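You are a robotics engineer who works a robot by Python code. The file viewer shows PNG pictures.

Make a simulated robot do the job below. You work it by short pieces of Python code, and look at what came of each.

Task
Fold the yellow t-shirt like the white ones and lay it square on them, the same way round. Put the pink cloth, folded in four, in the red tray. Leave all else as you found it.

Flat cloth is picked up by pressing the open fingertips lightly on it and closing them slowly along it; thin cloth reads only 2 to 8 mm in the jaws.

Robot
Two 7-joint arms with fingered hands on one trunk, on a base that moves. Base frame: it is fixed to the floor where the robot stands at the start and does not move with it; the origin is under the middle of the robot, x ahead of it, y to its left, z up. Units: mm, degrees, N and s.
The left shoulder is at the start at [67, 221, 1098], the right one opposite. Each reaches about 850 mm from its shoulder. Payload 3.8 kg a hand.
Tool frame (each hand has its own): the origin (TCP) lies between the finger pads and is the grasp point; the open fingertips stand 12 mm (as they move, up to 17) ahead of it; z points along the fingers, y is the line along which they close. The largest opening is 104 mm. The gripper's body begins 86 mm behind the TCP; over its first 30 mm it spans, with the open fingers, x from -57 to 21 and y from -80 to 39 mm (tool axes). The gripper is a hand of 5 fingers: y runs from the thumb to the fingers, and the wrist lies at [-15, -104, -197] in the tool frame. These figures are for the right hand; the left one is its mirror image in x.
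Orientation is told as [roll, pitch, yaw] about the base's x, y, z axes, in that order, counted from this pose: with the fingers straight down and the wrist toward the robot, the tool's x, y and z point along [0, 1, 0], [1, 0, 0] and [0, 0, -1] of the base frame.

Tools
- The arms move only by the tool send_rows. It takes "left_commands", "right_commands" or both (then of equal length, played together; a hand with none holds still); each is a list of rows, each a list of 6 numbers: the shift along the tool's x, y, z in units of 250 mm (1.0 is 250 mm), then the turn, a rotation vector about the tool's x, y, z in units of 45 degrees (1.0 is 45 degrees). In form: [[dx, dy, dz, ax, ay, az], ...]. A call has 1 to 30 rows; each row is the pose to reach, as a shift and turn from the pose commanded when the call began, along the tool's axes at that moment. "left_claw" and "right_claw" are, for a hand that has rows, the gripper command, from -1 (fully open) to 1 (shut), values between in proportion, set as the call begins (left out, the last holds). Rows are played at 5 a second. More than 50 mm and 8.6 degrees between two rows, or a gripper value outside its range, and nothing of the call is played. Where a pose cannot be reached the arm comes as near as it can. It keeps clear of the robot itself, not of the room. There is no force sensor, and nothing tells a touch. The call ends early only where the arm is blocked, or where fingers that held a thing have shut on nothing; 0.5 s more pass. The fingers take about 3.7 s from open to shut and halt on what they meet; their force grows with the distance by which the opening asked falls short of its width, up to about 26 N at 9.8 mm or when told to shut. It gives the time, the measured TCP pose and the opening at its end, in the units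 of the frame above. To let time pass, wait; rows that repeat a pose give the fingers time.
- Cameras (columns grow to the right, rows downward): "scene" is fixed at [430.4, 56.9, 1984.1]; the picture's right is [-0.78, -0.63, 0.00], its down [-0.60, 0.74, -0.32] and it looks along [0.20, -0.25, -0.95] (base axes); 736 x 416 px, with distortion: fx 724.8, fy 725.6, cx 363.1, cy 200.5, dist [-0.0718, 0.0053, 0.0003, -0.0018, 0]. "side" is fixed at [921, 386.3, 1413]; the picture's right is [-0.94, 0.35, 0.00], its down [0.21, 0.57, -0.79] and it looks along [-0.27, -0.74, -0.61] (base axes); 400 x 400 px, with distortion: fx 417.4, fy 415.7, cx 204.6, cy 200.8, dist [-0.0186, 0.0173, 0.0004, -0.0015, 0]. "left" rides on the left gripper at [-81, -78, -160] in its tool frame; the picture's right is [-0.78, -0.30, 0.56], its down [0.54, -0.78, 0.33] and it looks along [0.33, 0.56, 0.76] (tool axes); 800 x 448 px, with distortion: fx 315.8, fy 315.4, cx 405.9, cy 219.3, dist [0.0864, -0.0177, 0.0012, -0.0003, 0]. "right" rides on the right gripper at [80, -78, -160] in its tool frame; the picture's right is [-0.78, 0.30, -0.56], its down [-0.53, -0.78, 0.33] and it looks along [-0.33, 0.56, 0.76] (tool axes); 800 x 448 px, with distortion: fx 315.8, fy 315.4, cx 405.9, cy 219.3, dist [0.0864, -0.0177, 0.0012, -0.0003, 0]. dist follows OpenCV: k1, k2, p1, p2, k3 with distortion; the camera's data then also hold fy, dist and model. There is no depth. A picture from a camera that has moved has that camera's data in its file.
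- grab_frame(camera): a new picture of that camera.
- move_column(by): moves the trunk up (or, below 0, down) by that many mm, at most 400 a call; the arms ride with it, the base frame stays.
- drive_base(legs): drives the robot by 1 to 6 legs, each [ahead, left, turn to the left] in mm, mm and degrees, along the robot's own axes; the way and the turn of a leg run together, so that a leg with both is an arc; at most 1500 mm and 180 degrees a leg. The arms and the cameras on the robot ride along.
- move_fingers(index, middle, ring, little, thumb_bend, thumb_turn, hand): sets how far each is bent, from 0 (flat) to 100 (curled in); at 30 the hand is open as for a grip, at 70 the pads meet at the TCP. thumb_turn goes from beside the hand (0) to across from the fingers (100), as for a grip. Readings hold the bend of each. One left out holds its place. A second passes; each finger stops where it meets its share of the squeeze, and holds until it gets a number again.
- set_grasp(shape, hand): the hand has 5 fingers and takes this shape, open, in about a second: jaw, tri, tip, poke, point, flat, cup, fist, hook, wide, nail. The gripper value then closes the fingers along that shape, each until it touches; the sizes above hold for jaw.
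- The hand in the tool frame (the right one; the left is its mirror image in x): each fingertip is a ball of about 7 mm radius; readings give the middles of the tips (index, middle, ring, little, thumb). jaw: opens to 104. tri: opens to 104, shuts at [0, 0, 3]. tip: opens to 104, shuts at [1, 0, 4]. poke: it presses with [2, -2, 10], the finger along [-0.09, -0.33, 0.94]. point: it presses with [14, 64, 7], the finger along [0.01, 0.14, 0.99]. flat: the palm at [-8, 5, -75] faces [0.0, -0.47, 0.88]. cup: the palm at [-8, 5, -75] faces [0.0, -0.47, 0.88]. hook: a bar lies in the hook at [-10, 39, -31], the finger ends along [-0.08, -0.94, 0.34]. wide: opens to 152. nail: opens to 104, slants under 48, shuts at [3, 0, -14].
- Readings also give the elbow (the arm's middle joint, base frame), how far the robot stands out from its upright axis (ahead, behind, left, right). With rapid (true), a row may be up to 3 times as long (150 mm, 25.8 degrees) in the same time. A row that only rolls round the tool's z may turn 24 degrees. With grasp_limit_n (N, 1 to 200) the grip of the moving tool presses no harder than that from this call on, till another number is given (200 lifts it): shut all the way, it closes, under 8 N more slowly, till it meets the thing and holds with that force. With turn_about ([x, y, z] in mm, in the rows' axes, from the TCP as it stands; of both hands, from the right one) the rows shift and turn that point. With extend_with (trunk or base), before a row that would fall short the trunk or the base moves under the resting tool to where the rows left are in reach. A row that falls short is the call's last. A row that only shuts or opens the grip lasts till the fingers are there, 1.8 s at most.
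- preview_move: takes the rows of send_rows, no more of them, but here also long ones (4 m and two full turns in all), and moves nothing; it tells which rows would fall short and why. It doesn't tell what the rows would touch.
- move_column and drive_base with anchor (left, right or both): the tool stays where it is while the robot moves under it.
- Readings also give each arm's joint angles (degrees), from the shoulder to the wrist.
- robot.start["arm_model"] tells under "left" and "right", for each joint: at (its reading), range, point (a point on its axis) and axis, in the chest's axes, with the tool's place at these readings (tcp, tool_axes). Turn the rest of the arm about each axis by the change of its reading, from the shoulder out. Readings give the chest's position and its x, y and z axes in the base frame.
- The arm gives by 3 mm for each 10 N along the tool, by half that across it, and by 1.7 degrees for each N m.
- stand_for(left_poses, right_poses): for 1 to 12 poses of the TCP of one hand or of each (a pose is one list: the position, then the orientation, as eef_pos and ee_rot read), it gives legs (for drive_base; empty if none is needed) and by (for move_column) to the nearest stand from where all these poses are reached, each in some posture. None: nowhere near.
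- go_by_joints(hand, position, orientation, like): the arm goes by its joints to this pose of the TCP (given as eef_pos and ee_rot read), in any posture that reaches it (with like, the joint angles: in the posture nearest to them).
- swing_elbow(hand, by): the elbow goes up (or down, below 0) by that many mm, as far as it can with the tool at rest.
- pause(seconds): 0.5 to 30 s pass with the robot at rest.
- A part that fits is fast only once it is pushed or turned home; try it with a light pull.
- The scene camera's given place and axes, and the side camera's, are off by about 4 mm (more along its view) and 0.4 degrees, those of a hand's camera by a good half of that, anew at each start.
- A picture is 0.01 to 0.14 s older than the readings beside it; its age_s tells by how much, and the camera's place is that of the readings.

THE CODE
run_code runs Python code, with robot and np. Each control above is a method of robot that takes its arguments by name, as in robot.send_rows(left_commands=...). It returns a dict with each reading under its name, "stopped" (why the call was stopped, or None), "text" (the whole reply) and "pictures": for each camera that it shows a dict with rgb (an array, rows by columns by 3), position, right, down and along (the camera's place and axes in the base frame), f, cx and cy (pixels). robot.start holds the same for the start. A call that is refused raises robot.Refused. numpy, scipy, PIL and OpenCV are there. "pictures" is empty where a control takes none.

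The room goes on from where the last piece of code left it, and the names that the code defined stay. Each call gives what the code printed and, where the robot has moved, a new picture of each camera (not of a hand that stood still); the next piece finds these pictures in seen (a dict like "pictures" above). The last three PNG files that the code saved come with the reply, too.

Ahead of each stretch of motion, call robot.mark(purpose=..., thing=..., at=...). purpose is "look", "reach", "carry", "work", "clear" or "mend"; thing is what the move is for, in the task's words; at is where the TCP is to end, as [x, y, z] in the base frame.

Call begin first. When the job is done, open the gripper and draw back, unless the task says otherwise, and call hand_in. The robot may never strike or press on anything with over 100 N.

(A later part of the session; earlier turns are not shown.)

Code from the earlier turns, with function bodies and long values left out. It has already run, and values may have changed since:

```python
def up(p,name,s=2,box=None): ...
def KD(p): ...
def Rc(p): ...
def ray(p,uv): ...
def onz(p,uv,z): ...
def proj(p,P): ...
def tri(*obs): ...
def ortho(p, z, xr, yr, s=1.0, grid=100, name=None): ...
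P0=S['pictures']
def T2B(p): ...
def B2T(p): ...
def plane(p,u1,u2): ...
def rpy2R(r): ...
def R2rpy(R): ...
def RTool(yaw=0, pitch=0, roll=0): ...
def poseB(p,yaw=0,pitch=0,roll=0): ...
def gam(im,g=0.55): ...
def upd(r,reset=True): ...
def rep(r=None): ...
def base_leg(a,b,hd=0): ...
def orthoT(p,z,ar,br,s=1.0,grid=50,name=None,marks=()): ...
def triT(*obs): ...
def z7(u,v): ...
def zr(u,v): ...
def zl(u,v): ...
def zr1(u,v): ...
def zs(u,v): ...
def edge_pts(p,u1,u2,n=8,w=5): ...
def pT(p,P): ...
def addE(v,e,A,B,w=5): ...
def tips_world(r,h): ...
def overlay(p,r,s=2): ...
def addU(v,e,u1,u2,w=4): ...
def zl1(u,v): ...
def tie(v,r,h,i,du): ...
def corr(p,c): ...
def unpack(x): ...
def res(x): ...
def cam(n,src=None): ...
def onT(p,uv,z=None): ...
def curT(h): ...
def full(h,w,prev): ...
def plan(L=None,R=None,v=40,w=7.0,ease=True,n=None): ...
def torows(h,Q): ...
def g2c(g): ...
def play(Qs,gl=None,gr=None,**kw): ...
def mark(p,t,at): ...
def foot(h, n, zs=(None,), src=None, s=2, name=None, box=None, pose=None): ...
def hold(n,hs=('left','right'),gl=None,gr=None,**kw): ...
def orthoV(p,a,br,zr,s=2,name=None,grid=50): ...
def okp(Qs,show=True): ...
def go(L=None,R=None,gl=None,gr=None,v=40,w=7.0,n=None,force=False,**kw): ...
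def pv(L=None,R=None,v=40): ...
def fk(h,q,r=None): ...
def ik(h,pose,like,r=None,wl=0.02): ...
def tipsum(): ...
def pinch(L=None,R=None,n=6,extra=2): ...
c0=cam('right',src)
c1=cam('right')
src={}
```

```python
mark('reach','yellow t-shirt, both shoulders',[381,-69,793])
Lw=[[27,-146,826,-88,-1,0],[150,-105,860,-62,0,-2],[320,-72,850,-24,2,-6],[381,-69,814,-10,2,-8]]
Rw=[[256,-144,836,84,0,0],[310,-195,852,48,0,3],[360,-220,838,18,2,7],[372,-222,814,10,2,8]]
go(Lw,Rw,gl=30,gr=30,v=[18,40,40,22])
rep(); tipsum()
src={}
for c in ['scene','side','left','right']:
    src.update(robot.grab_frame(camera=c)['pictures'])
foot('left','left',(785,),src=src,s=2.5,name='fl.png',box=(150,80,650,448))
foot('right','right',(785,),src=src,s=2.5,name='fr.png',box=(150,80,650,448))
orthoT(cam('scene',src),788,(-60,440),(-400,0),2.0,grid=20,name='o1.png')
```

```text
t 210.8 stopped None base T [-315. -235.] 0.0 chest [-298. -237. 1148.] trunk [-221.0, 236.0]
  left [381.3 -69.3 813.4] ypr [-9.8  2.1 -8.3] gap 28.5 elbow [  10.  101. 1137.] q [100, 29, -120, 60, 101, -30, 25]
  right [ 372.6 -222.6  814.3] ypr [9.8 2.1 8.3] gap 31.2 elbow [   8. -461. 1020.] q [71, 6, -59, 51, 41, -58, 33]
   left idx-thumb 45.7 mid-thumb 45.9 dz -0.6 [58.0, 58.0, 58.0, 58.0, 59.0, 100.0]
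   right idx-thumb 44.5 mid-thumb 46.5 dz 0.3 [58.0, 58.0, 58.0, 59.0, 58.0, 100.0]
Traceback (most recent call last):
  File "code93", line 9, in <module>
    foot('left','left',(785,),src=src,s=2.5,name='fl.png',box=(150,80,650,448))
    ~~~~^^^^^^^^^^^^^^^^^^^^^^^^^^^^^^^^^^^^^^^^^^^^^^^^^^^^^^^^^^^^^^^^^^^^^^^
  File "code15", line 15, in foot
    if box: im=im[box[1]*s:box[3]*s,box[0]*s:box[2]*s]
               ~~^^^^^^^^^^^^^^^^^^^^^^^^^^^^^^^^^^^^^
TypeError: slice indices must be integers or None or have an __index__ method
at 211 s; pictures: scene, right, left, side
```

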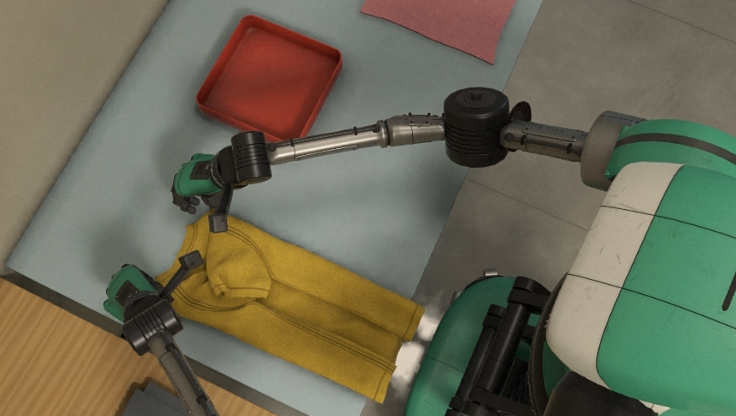

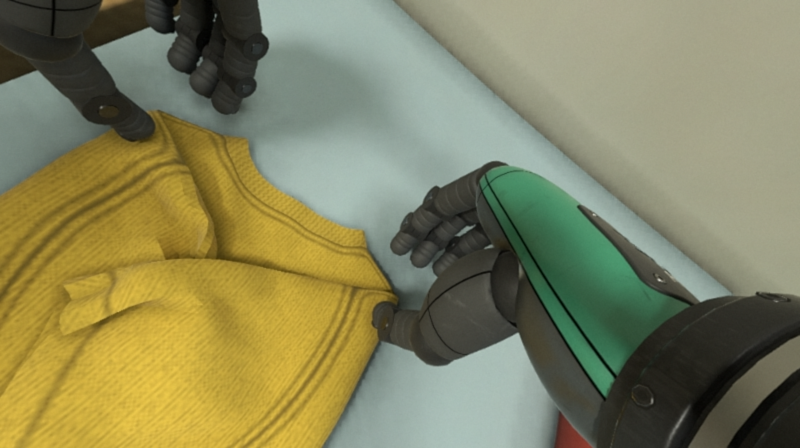

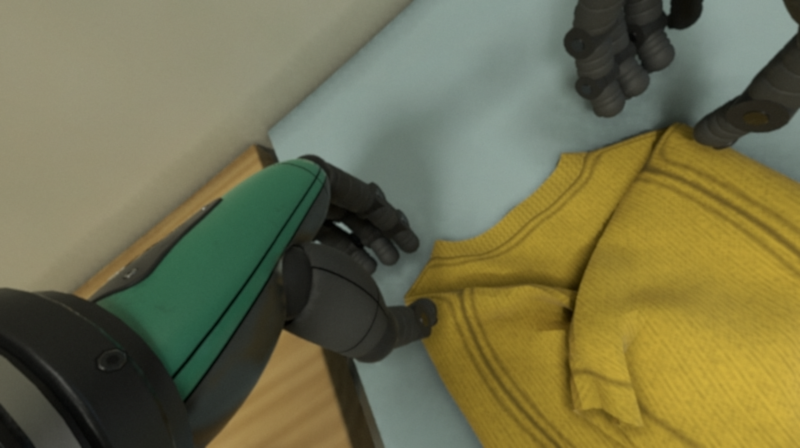

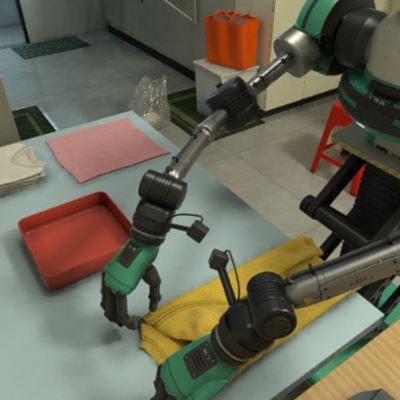

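```python
foot('left','left',(785,),src=src,s=3,name='fl.png',box=(250,120,650,420))
foot('right','right',(785,),src=src,s=3,name='fr.png',box=(150,120,550,420))
cs=cam('side',src)
for n,uv in [('stool foot',(354,196)),('mat',(205,143)),('mat2',(263,120)),('cab',(220,125)),('bottle',(150,113))]:
    print(n,onT(cs,uv,0).round(0))
up(P0['side'],'s0.png',3)
```

```text
stool foot [-1202.  -855.     0.]
mat [ -841. -1810.     0.]
mat2 [-1383. -1849.     0.]
cab [-1075. -1962.     0.]
bottle [ -751. -2415.     0.]
at 211 s; pictures: fl.png, fr.png, s0.png
```

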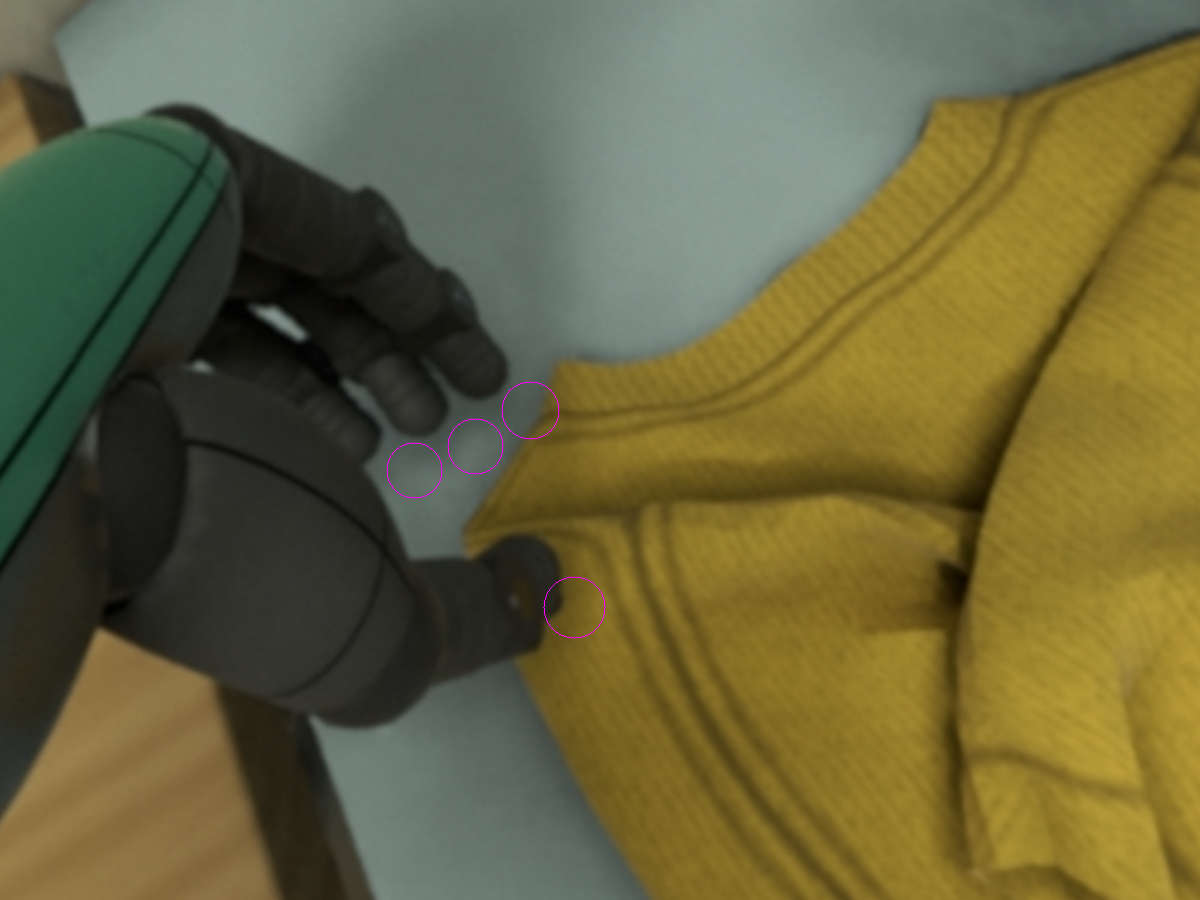

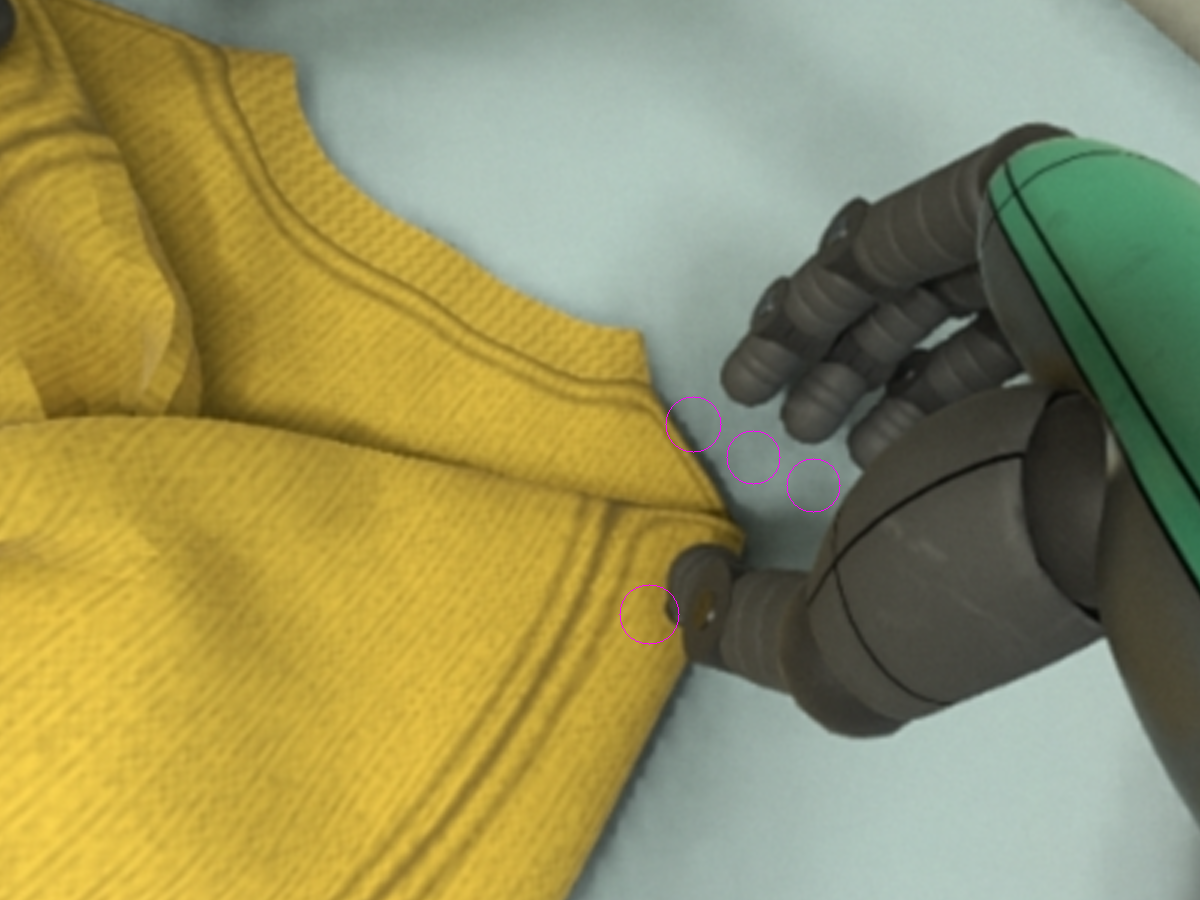

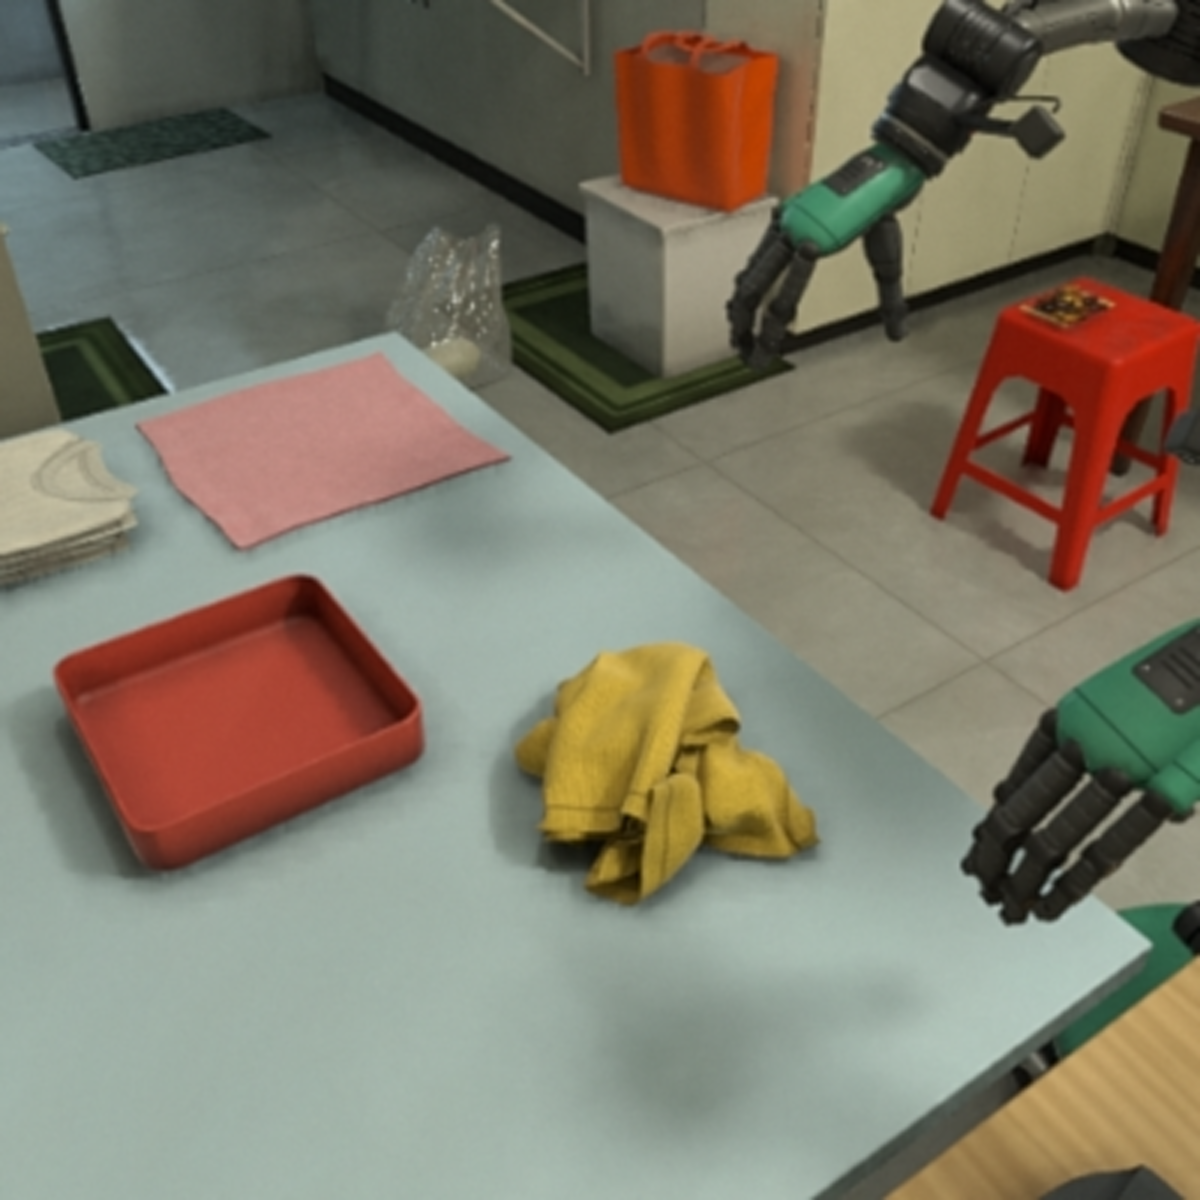

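```python
go(L=[[383,-71,801],[383,-71,791.5]],R=[[373,-220,801],[373,-220,790.5]],v=[12,8])
rep(); tipsum()
pinch(L=[[375,-70,791.5]],R=[[365,-221,790.5]])
rep(); tipsum()
src={}
for c in ['left','right']:
    src.update(robot.grab_frame(camera=c)['pictures'])
up(src['right'],'right.png',2,box=(0,0,560,400))
up(src['left'],'left.png',2,box=(240,0,800,400))
```

```text
t 211.8 stopped None base T [-315. -235.] 0.0 chest [-300. -237. 1148.] trunk [-221.0, 236.0]
  left [383.6 -71.1 794.7] ypr [-9.8  1.8 -8.2] gap 28.9 elbow [  14.   92. 1126.] q [98, 27, -122, 56, 103, -28, 23]
  right [ 373.5 -220.   793.4] ypr [9.9 2.  8.2] gap 31.5 elbow [   6. -451. 1016.] q [70, 4, -60, 46, 40, -54, 32]
   left idx-thumb 45.7 mid-thumb 45.9 dz 3.2 [58.0, 59.0, 58.0, 58.0, 59.0, 100.0]
   right idx-thumb 44.5 mid-thumb 46.5 dz 2.9 [58.0, 58.0, 58.0, 59.0, 58.0, 100.0]
t 213.9 stopped None base T [-315. -235.] 0.0 chest [-300. -237. 1148.] trunk [-221.0, 236.0]
  left [375.4 -69.9 795.1] ypr [-9.8  1.8 -8.2] gap 0.0 elbow [  10.   99. 1132.] q [100, 28, -123, 60, 101, -27, 26]
  right [ 365.3 -220.4  794.6] ypr [9.9 2.  8.3] gap 0.0 elbow [   4. -463. 1013.] q [70, 6, -62, 51, 41, -55, 35]
   left idx-thumb 15.5 mid-thumb 16.3 dz 3.6 [69.0, 71.0, 71.0, 72.0, 70.0, 100.0]
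   right idx-thumb 11.7 mid-thumb 16.9 dz 4.1 [71.0, 70.0, 72.0, 72.0, 70.0, 100.0]
at 214 s; pictures: scene, right, left, side, right.png, left.png
```

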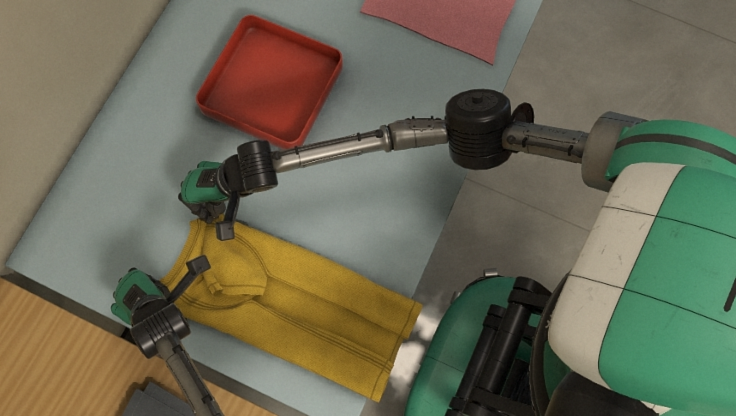

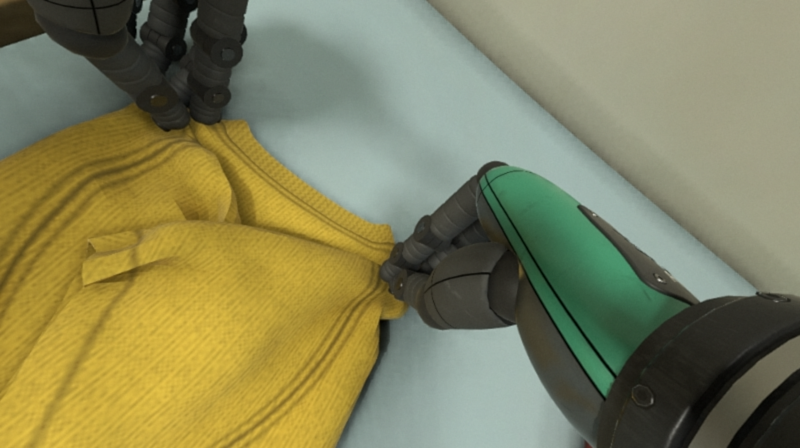

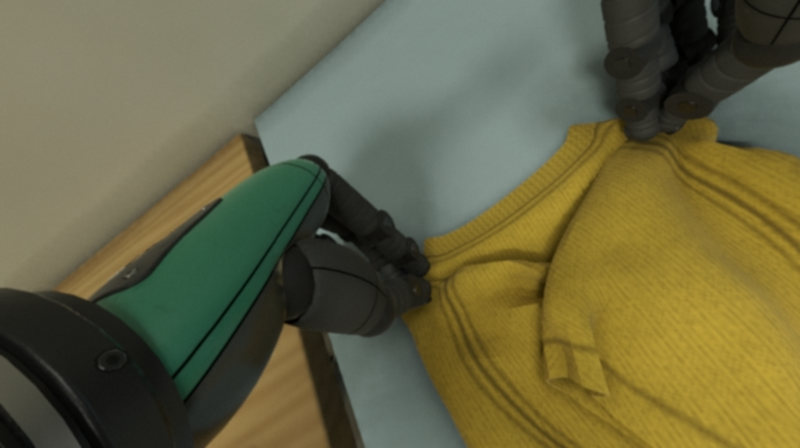

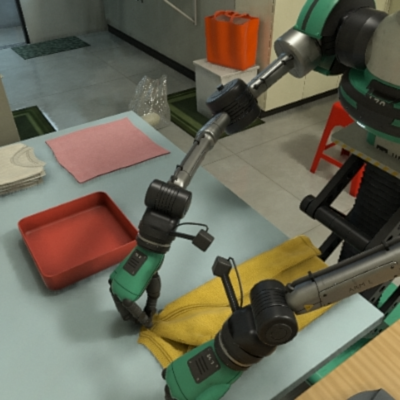

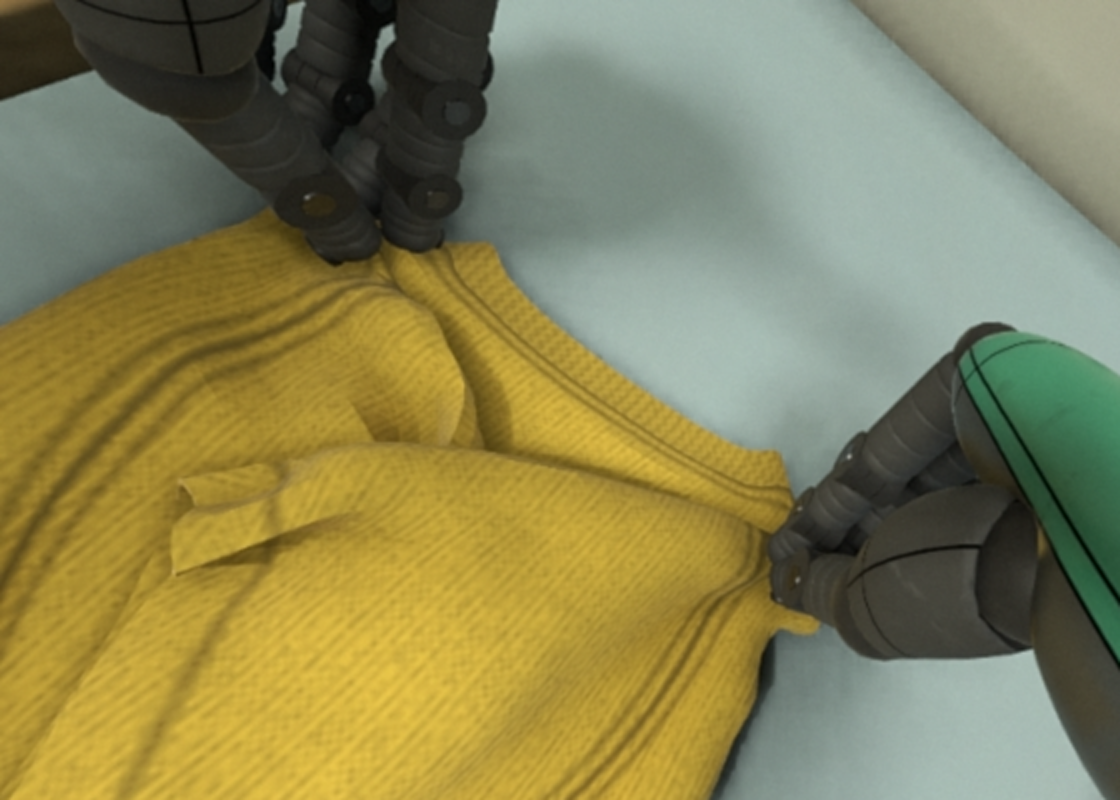

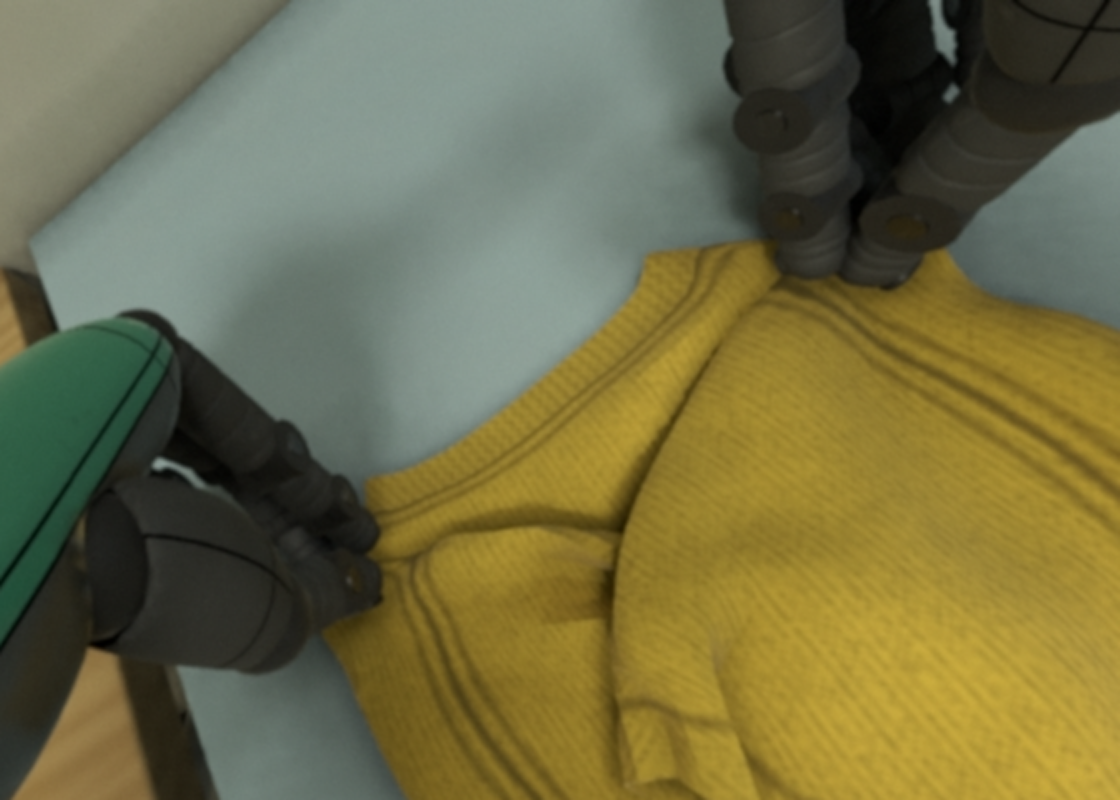

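```python
mark('work','yellow t-shirt, fold in half',[-10,-70,812])
go(L=[[372,-70,806],[345,-71,842,-10,-2,-8]],R=[[362,-221,806],[336,-220,842,10,-2,8]],v=[10,16])
rep(); tipsum()
src={}
for c in ['left','right']:
    src.update(robot.grab_frame(camera=c)['pictures'])
up(src['right'],'right.png',2,box=(0,0,560,400))
up(src['left'],'left.png',2,box=(240,0,800,400))
```

```text
t 216.2 stopped None base T [-315. -235.] 0.0 chest [-299. -237. 1148.] trunk [-221.0, 236.0]
  left [345.1 -71.7 841.3] ypr [-9.7 -2.  -8.3] gap 0.0 elbow [ -15.  146. 1164.] q [107, 38, -123, 80, 80, -28, 46]
  right [ 335.8 -220.2  842.2] ypr [ 9.8 -2.1  7.9] gap 0.0 elbow [  -4. -508. 1006.] q [68, 15, -62, 73, 36, -63, 44]
   left idx-thumb 15.5 mid-thumb 16.0 dz -0.7 [69.0, 71.0, 71.0, 72.0, 70.0, 100.0]
   right idx-thumb 11.7 mid-thumb 10.5 dz 0.2 [67.0, 72.0, 71.0, 71.0, 70.0, 100.0]
at 216 s; pictures: scene, right, left, side, right.png, left.png
```

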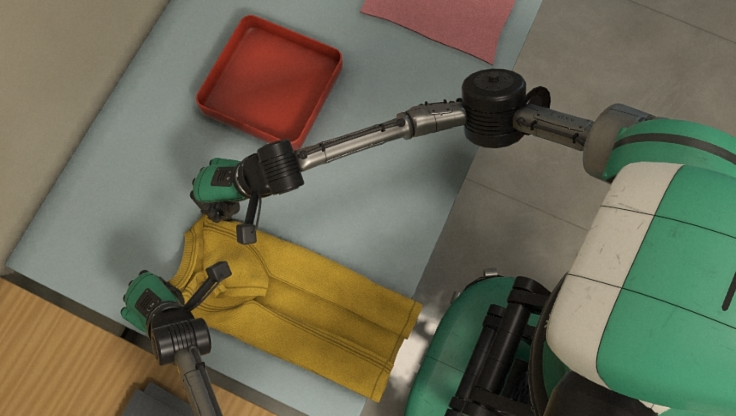

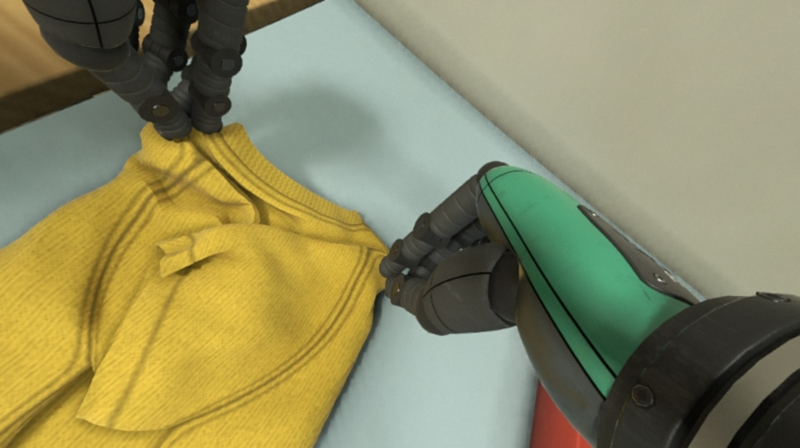

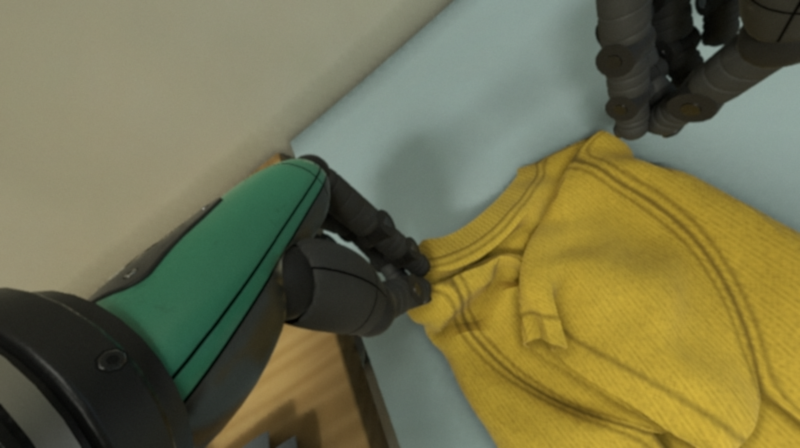

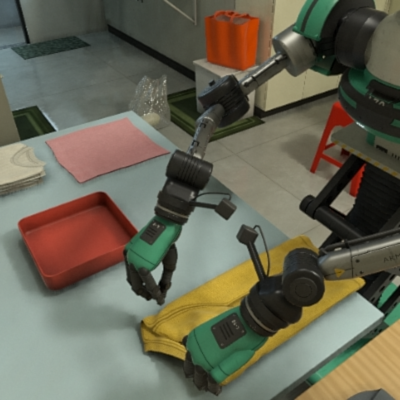

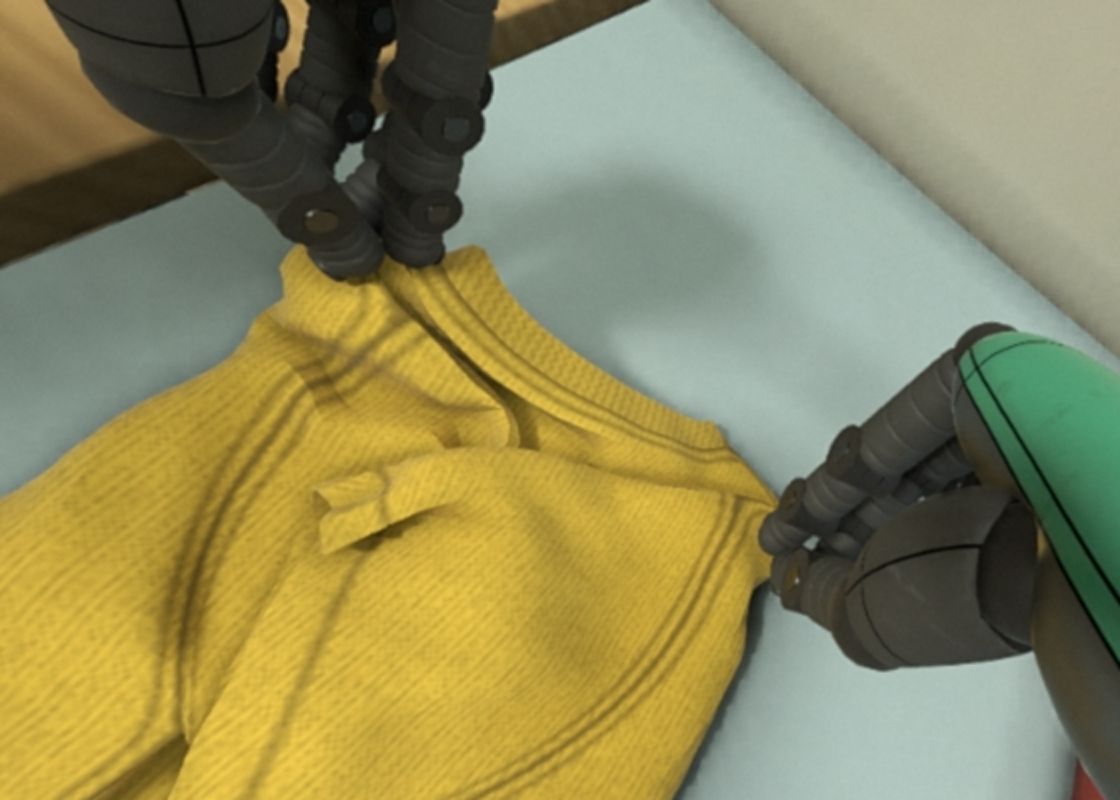

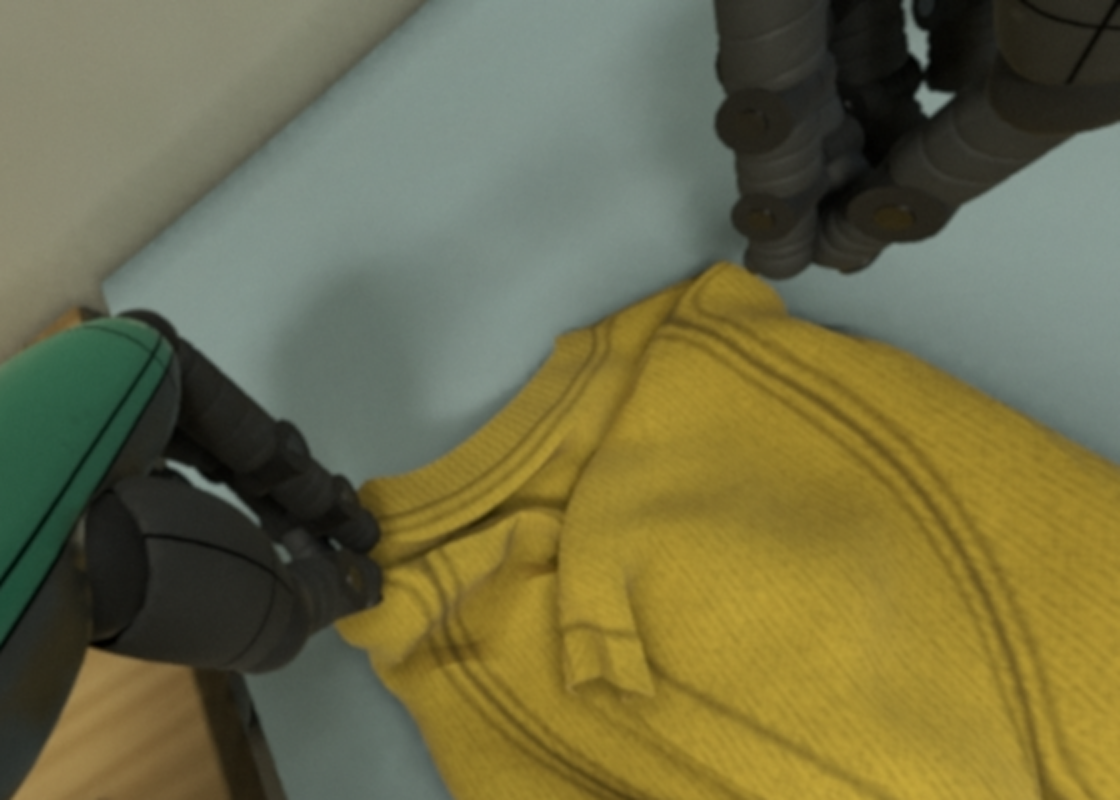

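```python
cl=cam('left',src); cr=cam('right',src)
orthoT(cl,788,(280,440),(-280,-100),5.0,grid=20,name='o1.png')
orthoT(cr,788,(280,440),(-280,-100),5.0,grid=20,name='o2.png')
print('neck',triT((cl,(518,167)),(cr,(360,212))))
print('seam top',triT((cl,(573,160)),(cr,(363,248))))
print('corner',onT(cl,(601,131),790),onT(cl,(601,131),796))
```

```text
neck (array([ 397., -176.,  789.]), [0.1, 0.1])
seam top (array([ 359., -193.,  814.]), [1.6, 1.6])
corner [ 380. -231.  790.] [ 376. -228.  796.]
at 216 s; pictures: o1.png, o2.png
```

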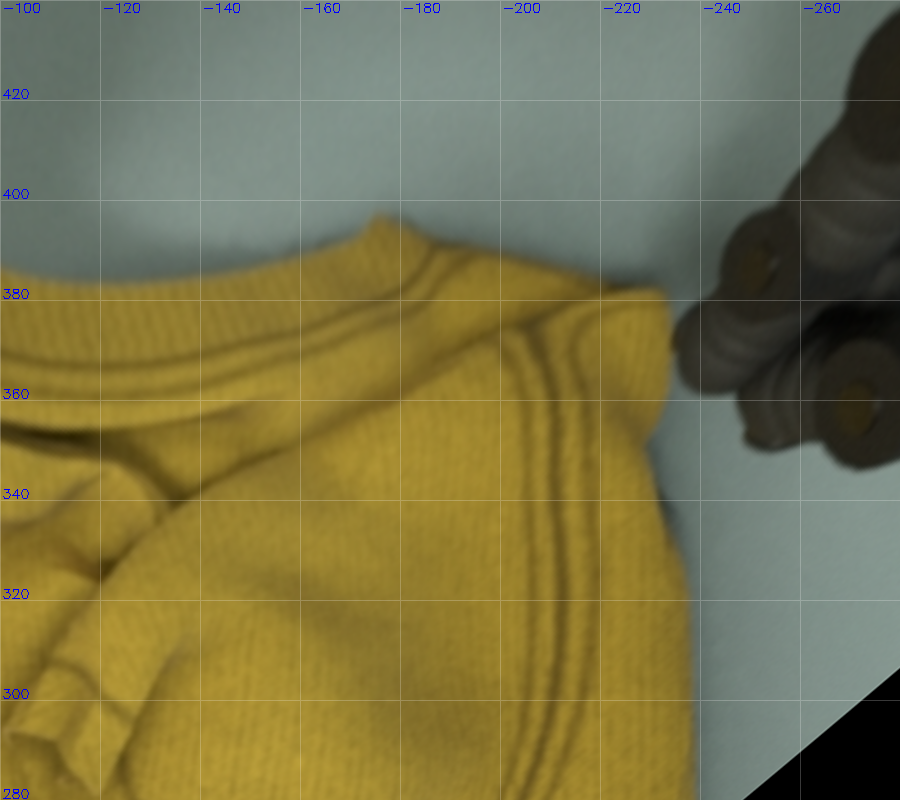

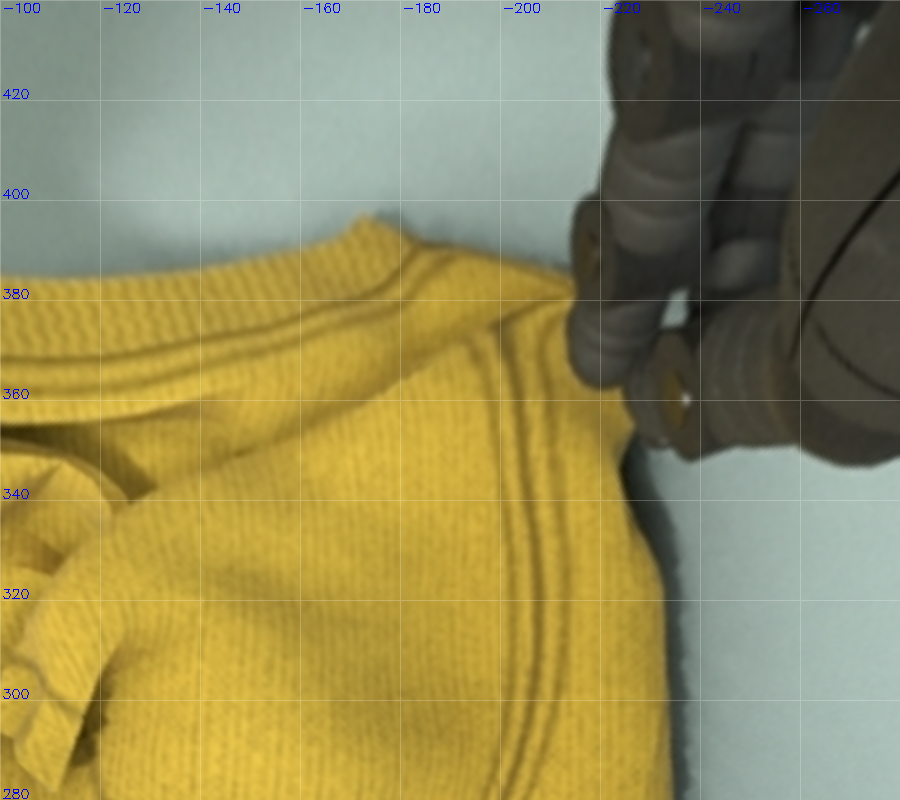

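```python
mark('mend','yellow t-shirt, regrip right shoulder',[362,-206,790])
go(L=[[345,-71,842,-17,-3,-9],[345,-71,842,-20,-4,-10]],R=[[352,-213,832,11,1,5],[362,-206,812,12,2,0]],gr=38,v=[10,12])
rep(); tipsum()
src={}
for c in ['left','right']:
    src.update(robot.grab_frame(camera=c)['pictures'])
foot('right','right',(785,),src=src,s=3,name='fr.png',box=(150,120,550,420))
```

```text
t 217.9 stopped None base T [-315. -235.] 0.0 chest [-299. -237. 1148.] trunk [-221.0, 236.0]
  left [346.  -70.8 842.1] ypr [-19.9  -4.2 -10. ] gap 0.0 elbow [ -22.  157. 1143.] q [102, 41, -115, 76, 97, -26, 17]
  right [ 362.9 -205.9  812.2] ypr [12.1  1.9 -0.2] gap 36.1 elbow [  10. -443. 1027.] q [73, 2, -65, 50, 36, -61, 35]
   left idx-thumb 15.5 mid-thumb 13.7 dz 0.1 [69.0, 71.0, 71.0, 72.0, 70.0, 100.0]
   right idx-thumb 54.5 mid-thumb 54.6 dz 0.2 [55.0, 56.0, 55.0, 56.0, 56.0, 100.0]
at 218 s; pictures: scene, right, left, side, fr.png
```

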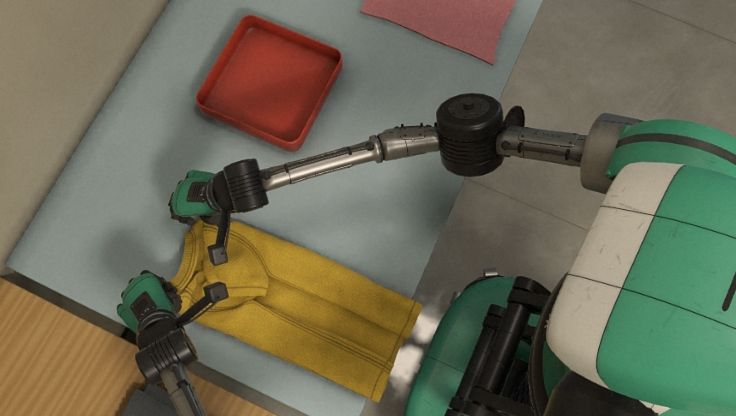

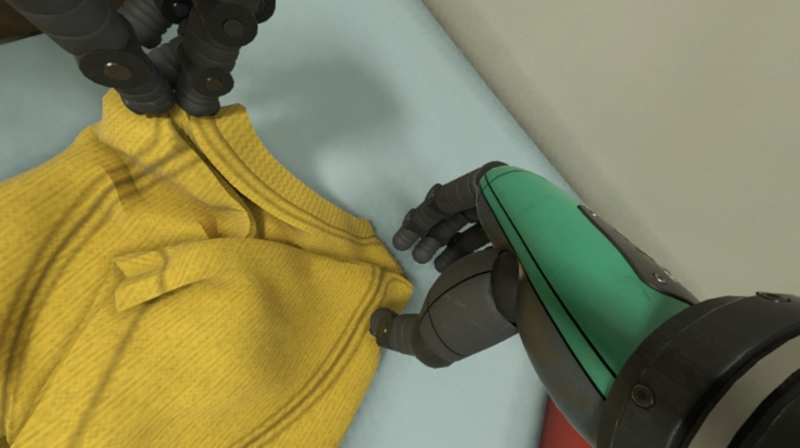

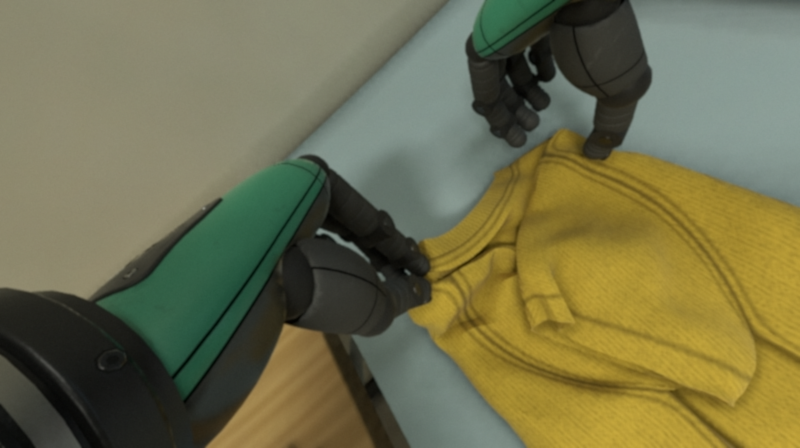

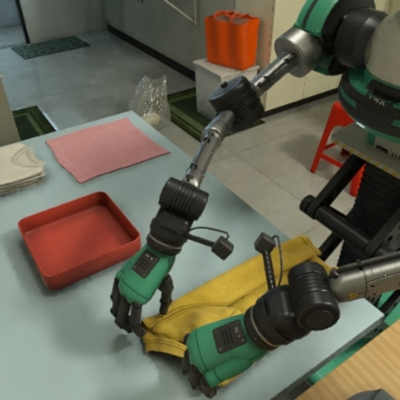

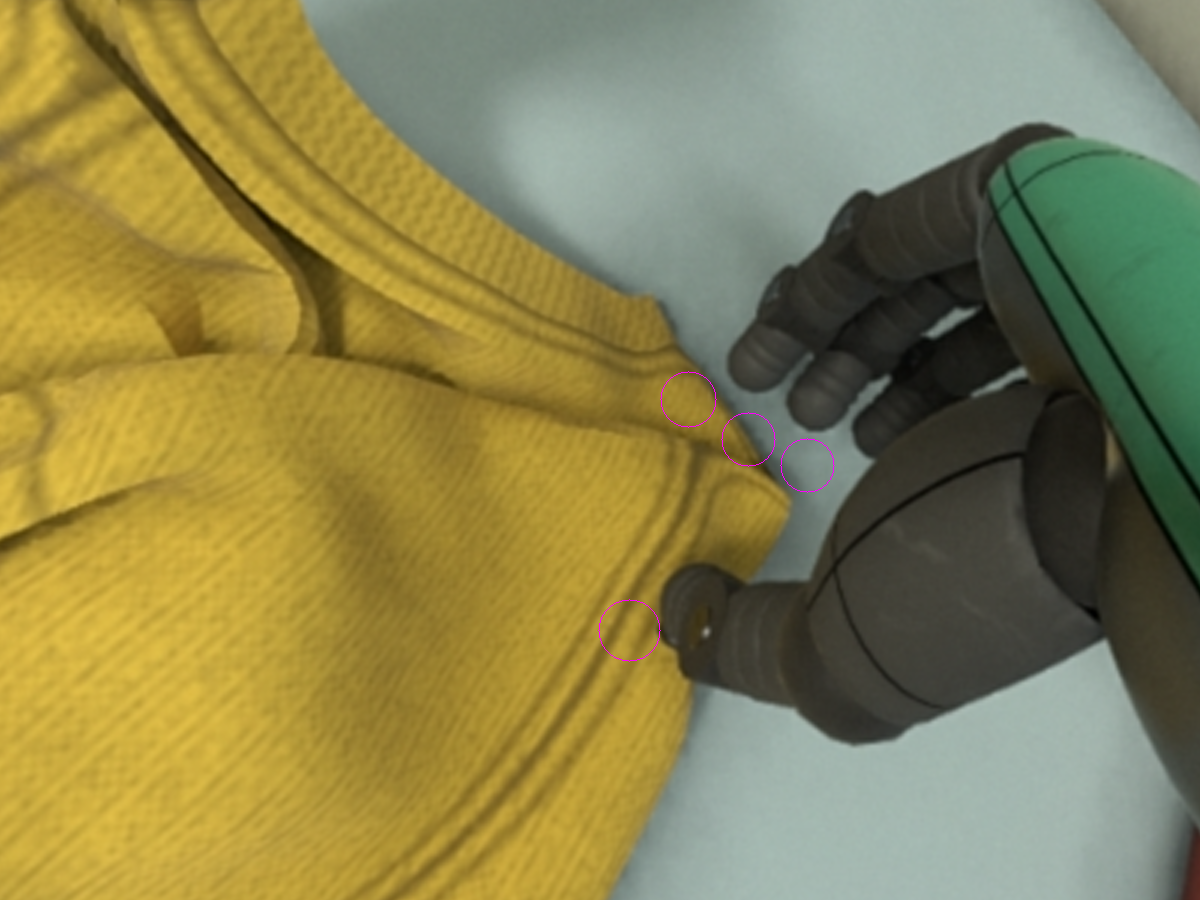

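```python
go(R=[[364,-205,801],[364,-205,790.5]],v=[12,8])
rep(); tipsum()
pinch(R=[[358,-206,790.5]],n=7)
rep(); tipsum()
src={}
for c in ['left','right']:
    src.update(robot.grab_frame(camera=c)['pictures'])
up(src['right'],'right.png',4,box=(280,190,480,360))
up(src['left'],'left.png',4,box=(430,40,680,240))
```

```text
t 219.1 stopped None base T [-315. -235.] 0.0 chest [-299. -237. 1148.] trunk [-221.0, 236.0]
  left [345.1 -70.9 842. ] ypr [-19.8  -4.2 -10. ] gap 0.0 elbow [ -22.  157. 1143.] q [102, 41, -115, 76, 97, -26, 17]
  right [ 364.  -204.2  793.1] ypr [12.1  1.9 -0.1] gap 36.5 elbow [   8. -434. 1023.] q [72, 0, -65, 46, 36, -58, 34]
   left idx-thumb 15.5 mid-thumb 13.7 dz 0.0 [69.0, 71.0, 71.0, 72.0, 70.0, 100.0]
   right idx-thumb 54.2 mid-thumb 53.7 dz 2.6 [55.0, 56.0, 55.0, 56.0, 56.0, 100.0]
t 223.1 stopped None base T [-315. -235.] 0.0 chest [-299. -237. 1148.] trunk [-221.0, 236.0]
  left [345.1 -70.9 841.7] ypr [-19.9  -4.2 -10. ] gap 0.0 elbow [ -22.  157. 1143.] q [102, 41, -115, 76, 97, -26, 17]
  right [ 359.6 -205.1  793.4] ypr [12.2  1.7 -0.1] gap 0.0 elbow [   7. -441. 1019.] q [71, 2, -65, 50, 35, -59, 36]
   left idx-thumb 15.5 mid-thumb 13.7 dz -0.3 [69.0, 71.0, 71.0, 72.0, 70.0, 100.0]
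   right idx-thumb 16.2 mid-thumb 17.2 dz 2.9 [70.0, 71.0, 72.0, 72.0, 67.0, 100.0]
at 223 s; pictures: scene, right, side, right.png, left.png
```

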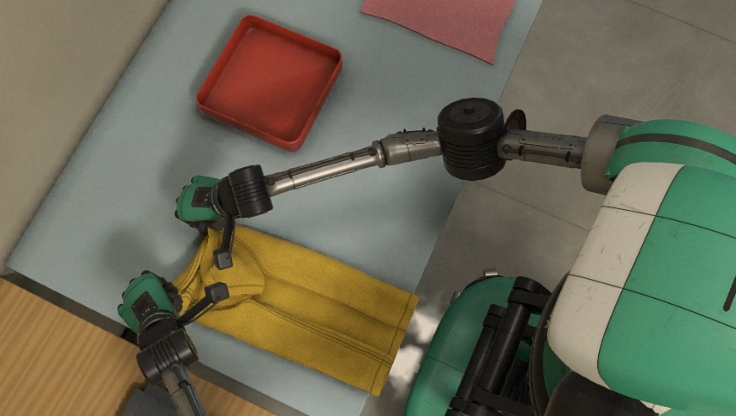

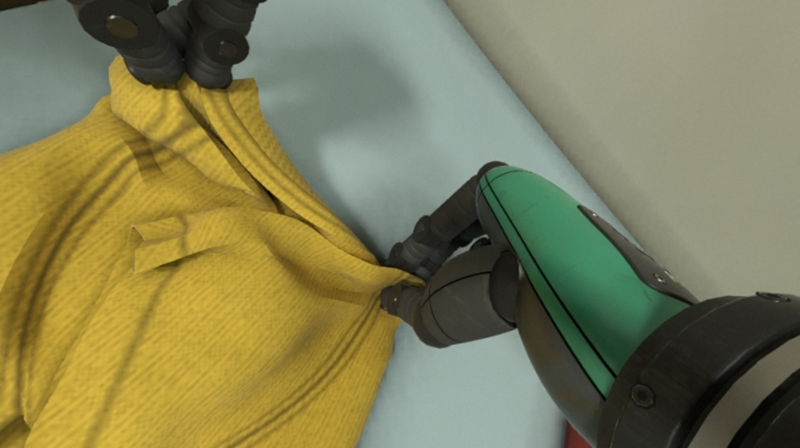

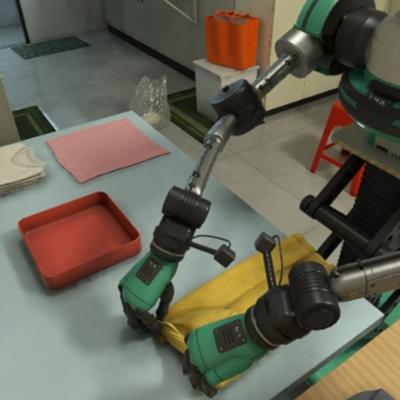

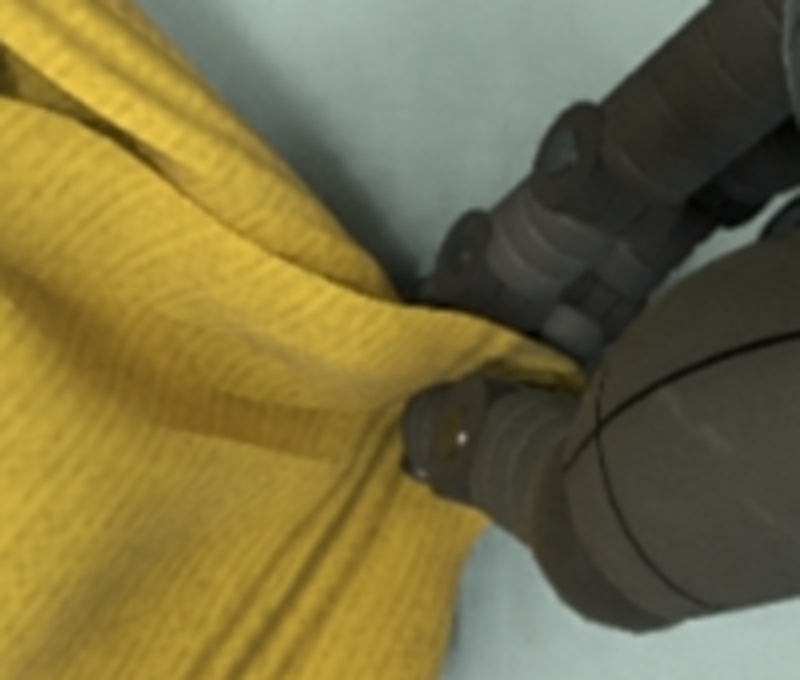

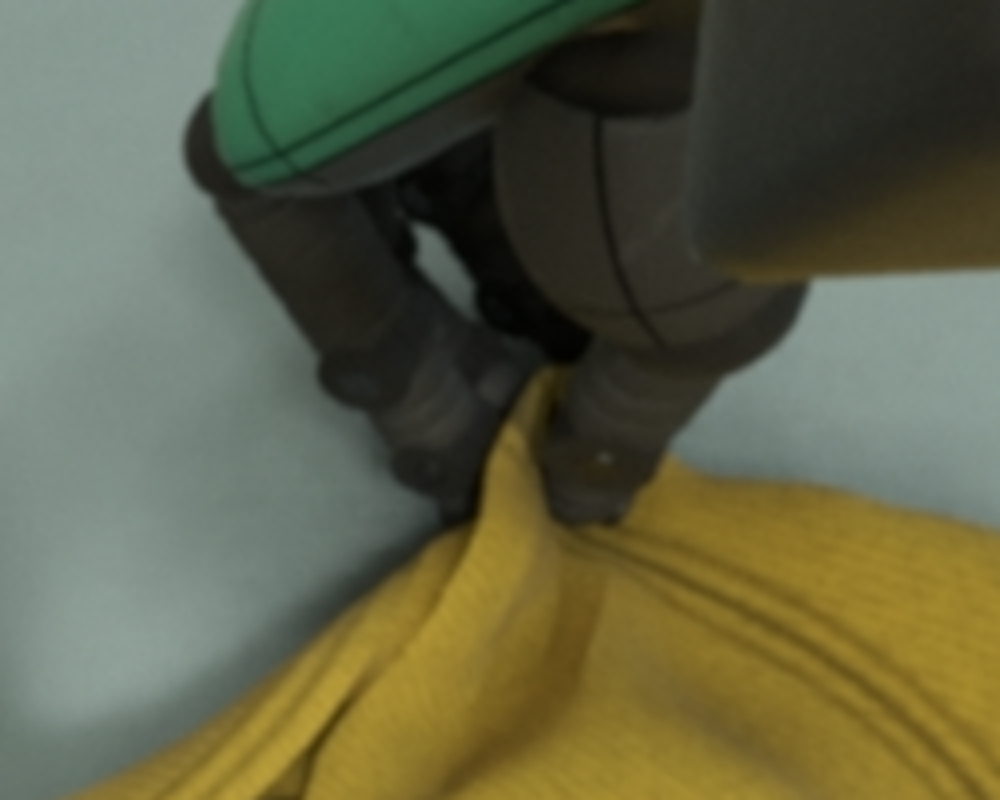

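```python
mark('work','yellow t-shirt, fold in half',[0,-70,815])
Lw=[[343,-71,843,-20,-4,-10],[322,-71,856,-20,-5,-10],[195,-73,958,-18,-14,-6]]
Rw=[[350,-207,806,13,0,2],[315,-211,846,16,-4,6],[193,-214,946,18,-14,6]]
go(Lw,Rw,v=[12,20,28])
rep(); tipsum()
src={}
for c in ['scene','side','left','right']:
    src.update(robot.grab_frame(camera=c)['pictures'])
up(src['side'],'side.png',4,box=(130,150,390,400))
```

```text
t 226.6 stopped None base T [-315. -235.] 0.0 chest [-298. -237. 1148.] trunk [-221.0, 236.0]
  left [195.1 -72.9 957. ] ypr [-17.8 -13.9  -6.2] gap 0.0 elbow [-147.  253. 1174.] q [121, 72, -118, 128, 54, -40, 59]
  right [ 193.1 -212.8  946.5] ypr [ 17.9 -13.8   5.8] gap 0.0 elbow [ -36. -587. 1002.] q [63, 31, -61, 120, 28, -78, 56]
   left idx-thumb 15.5 mid-thumb 13.7 dz -1.0 [69.0, 71.0, 71.0, 72.0, 70.0, 100.0]
   right idx-thumb 14.5 mid-thumb 16.7 dz 0.5 [70.0, 71.0, 72.0, 72.0, 67.0, 100.0]
at 227 s; pictures: scene, right, left, side, side.png
```

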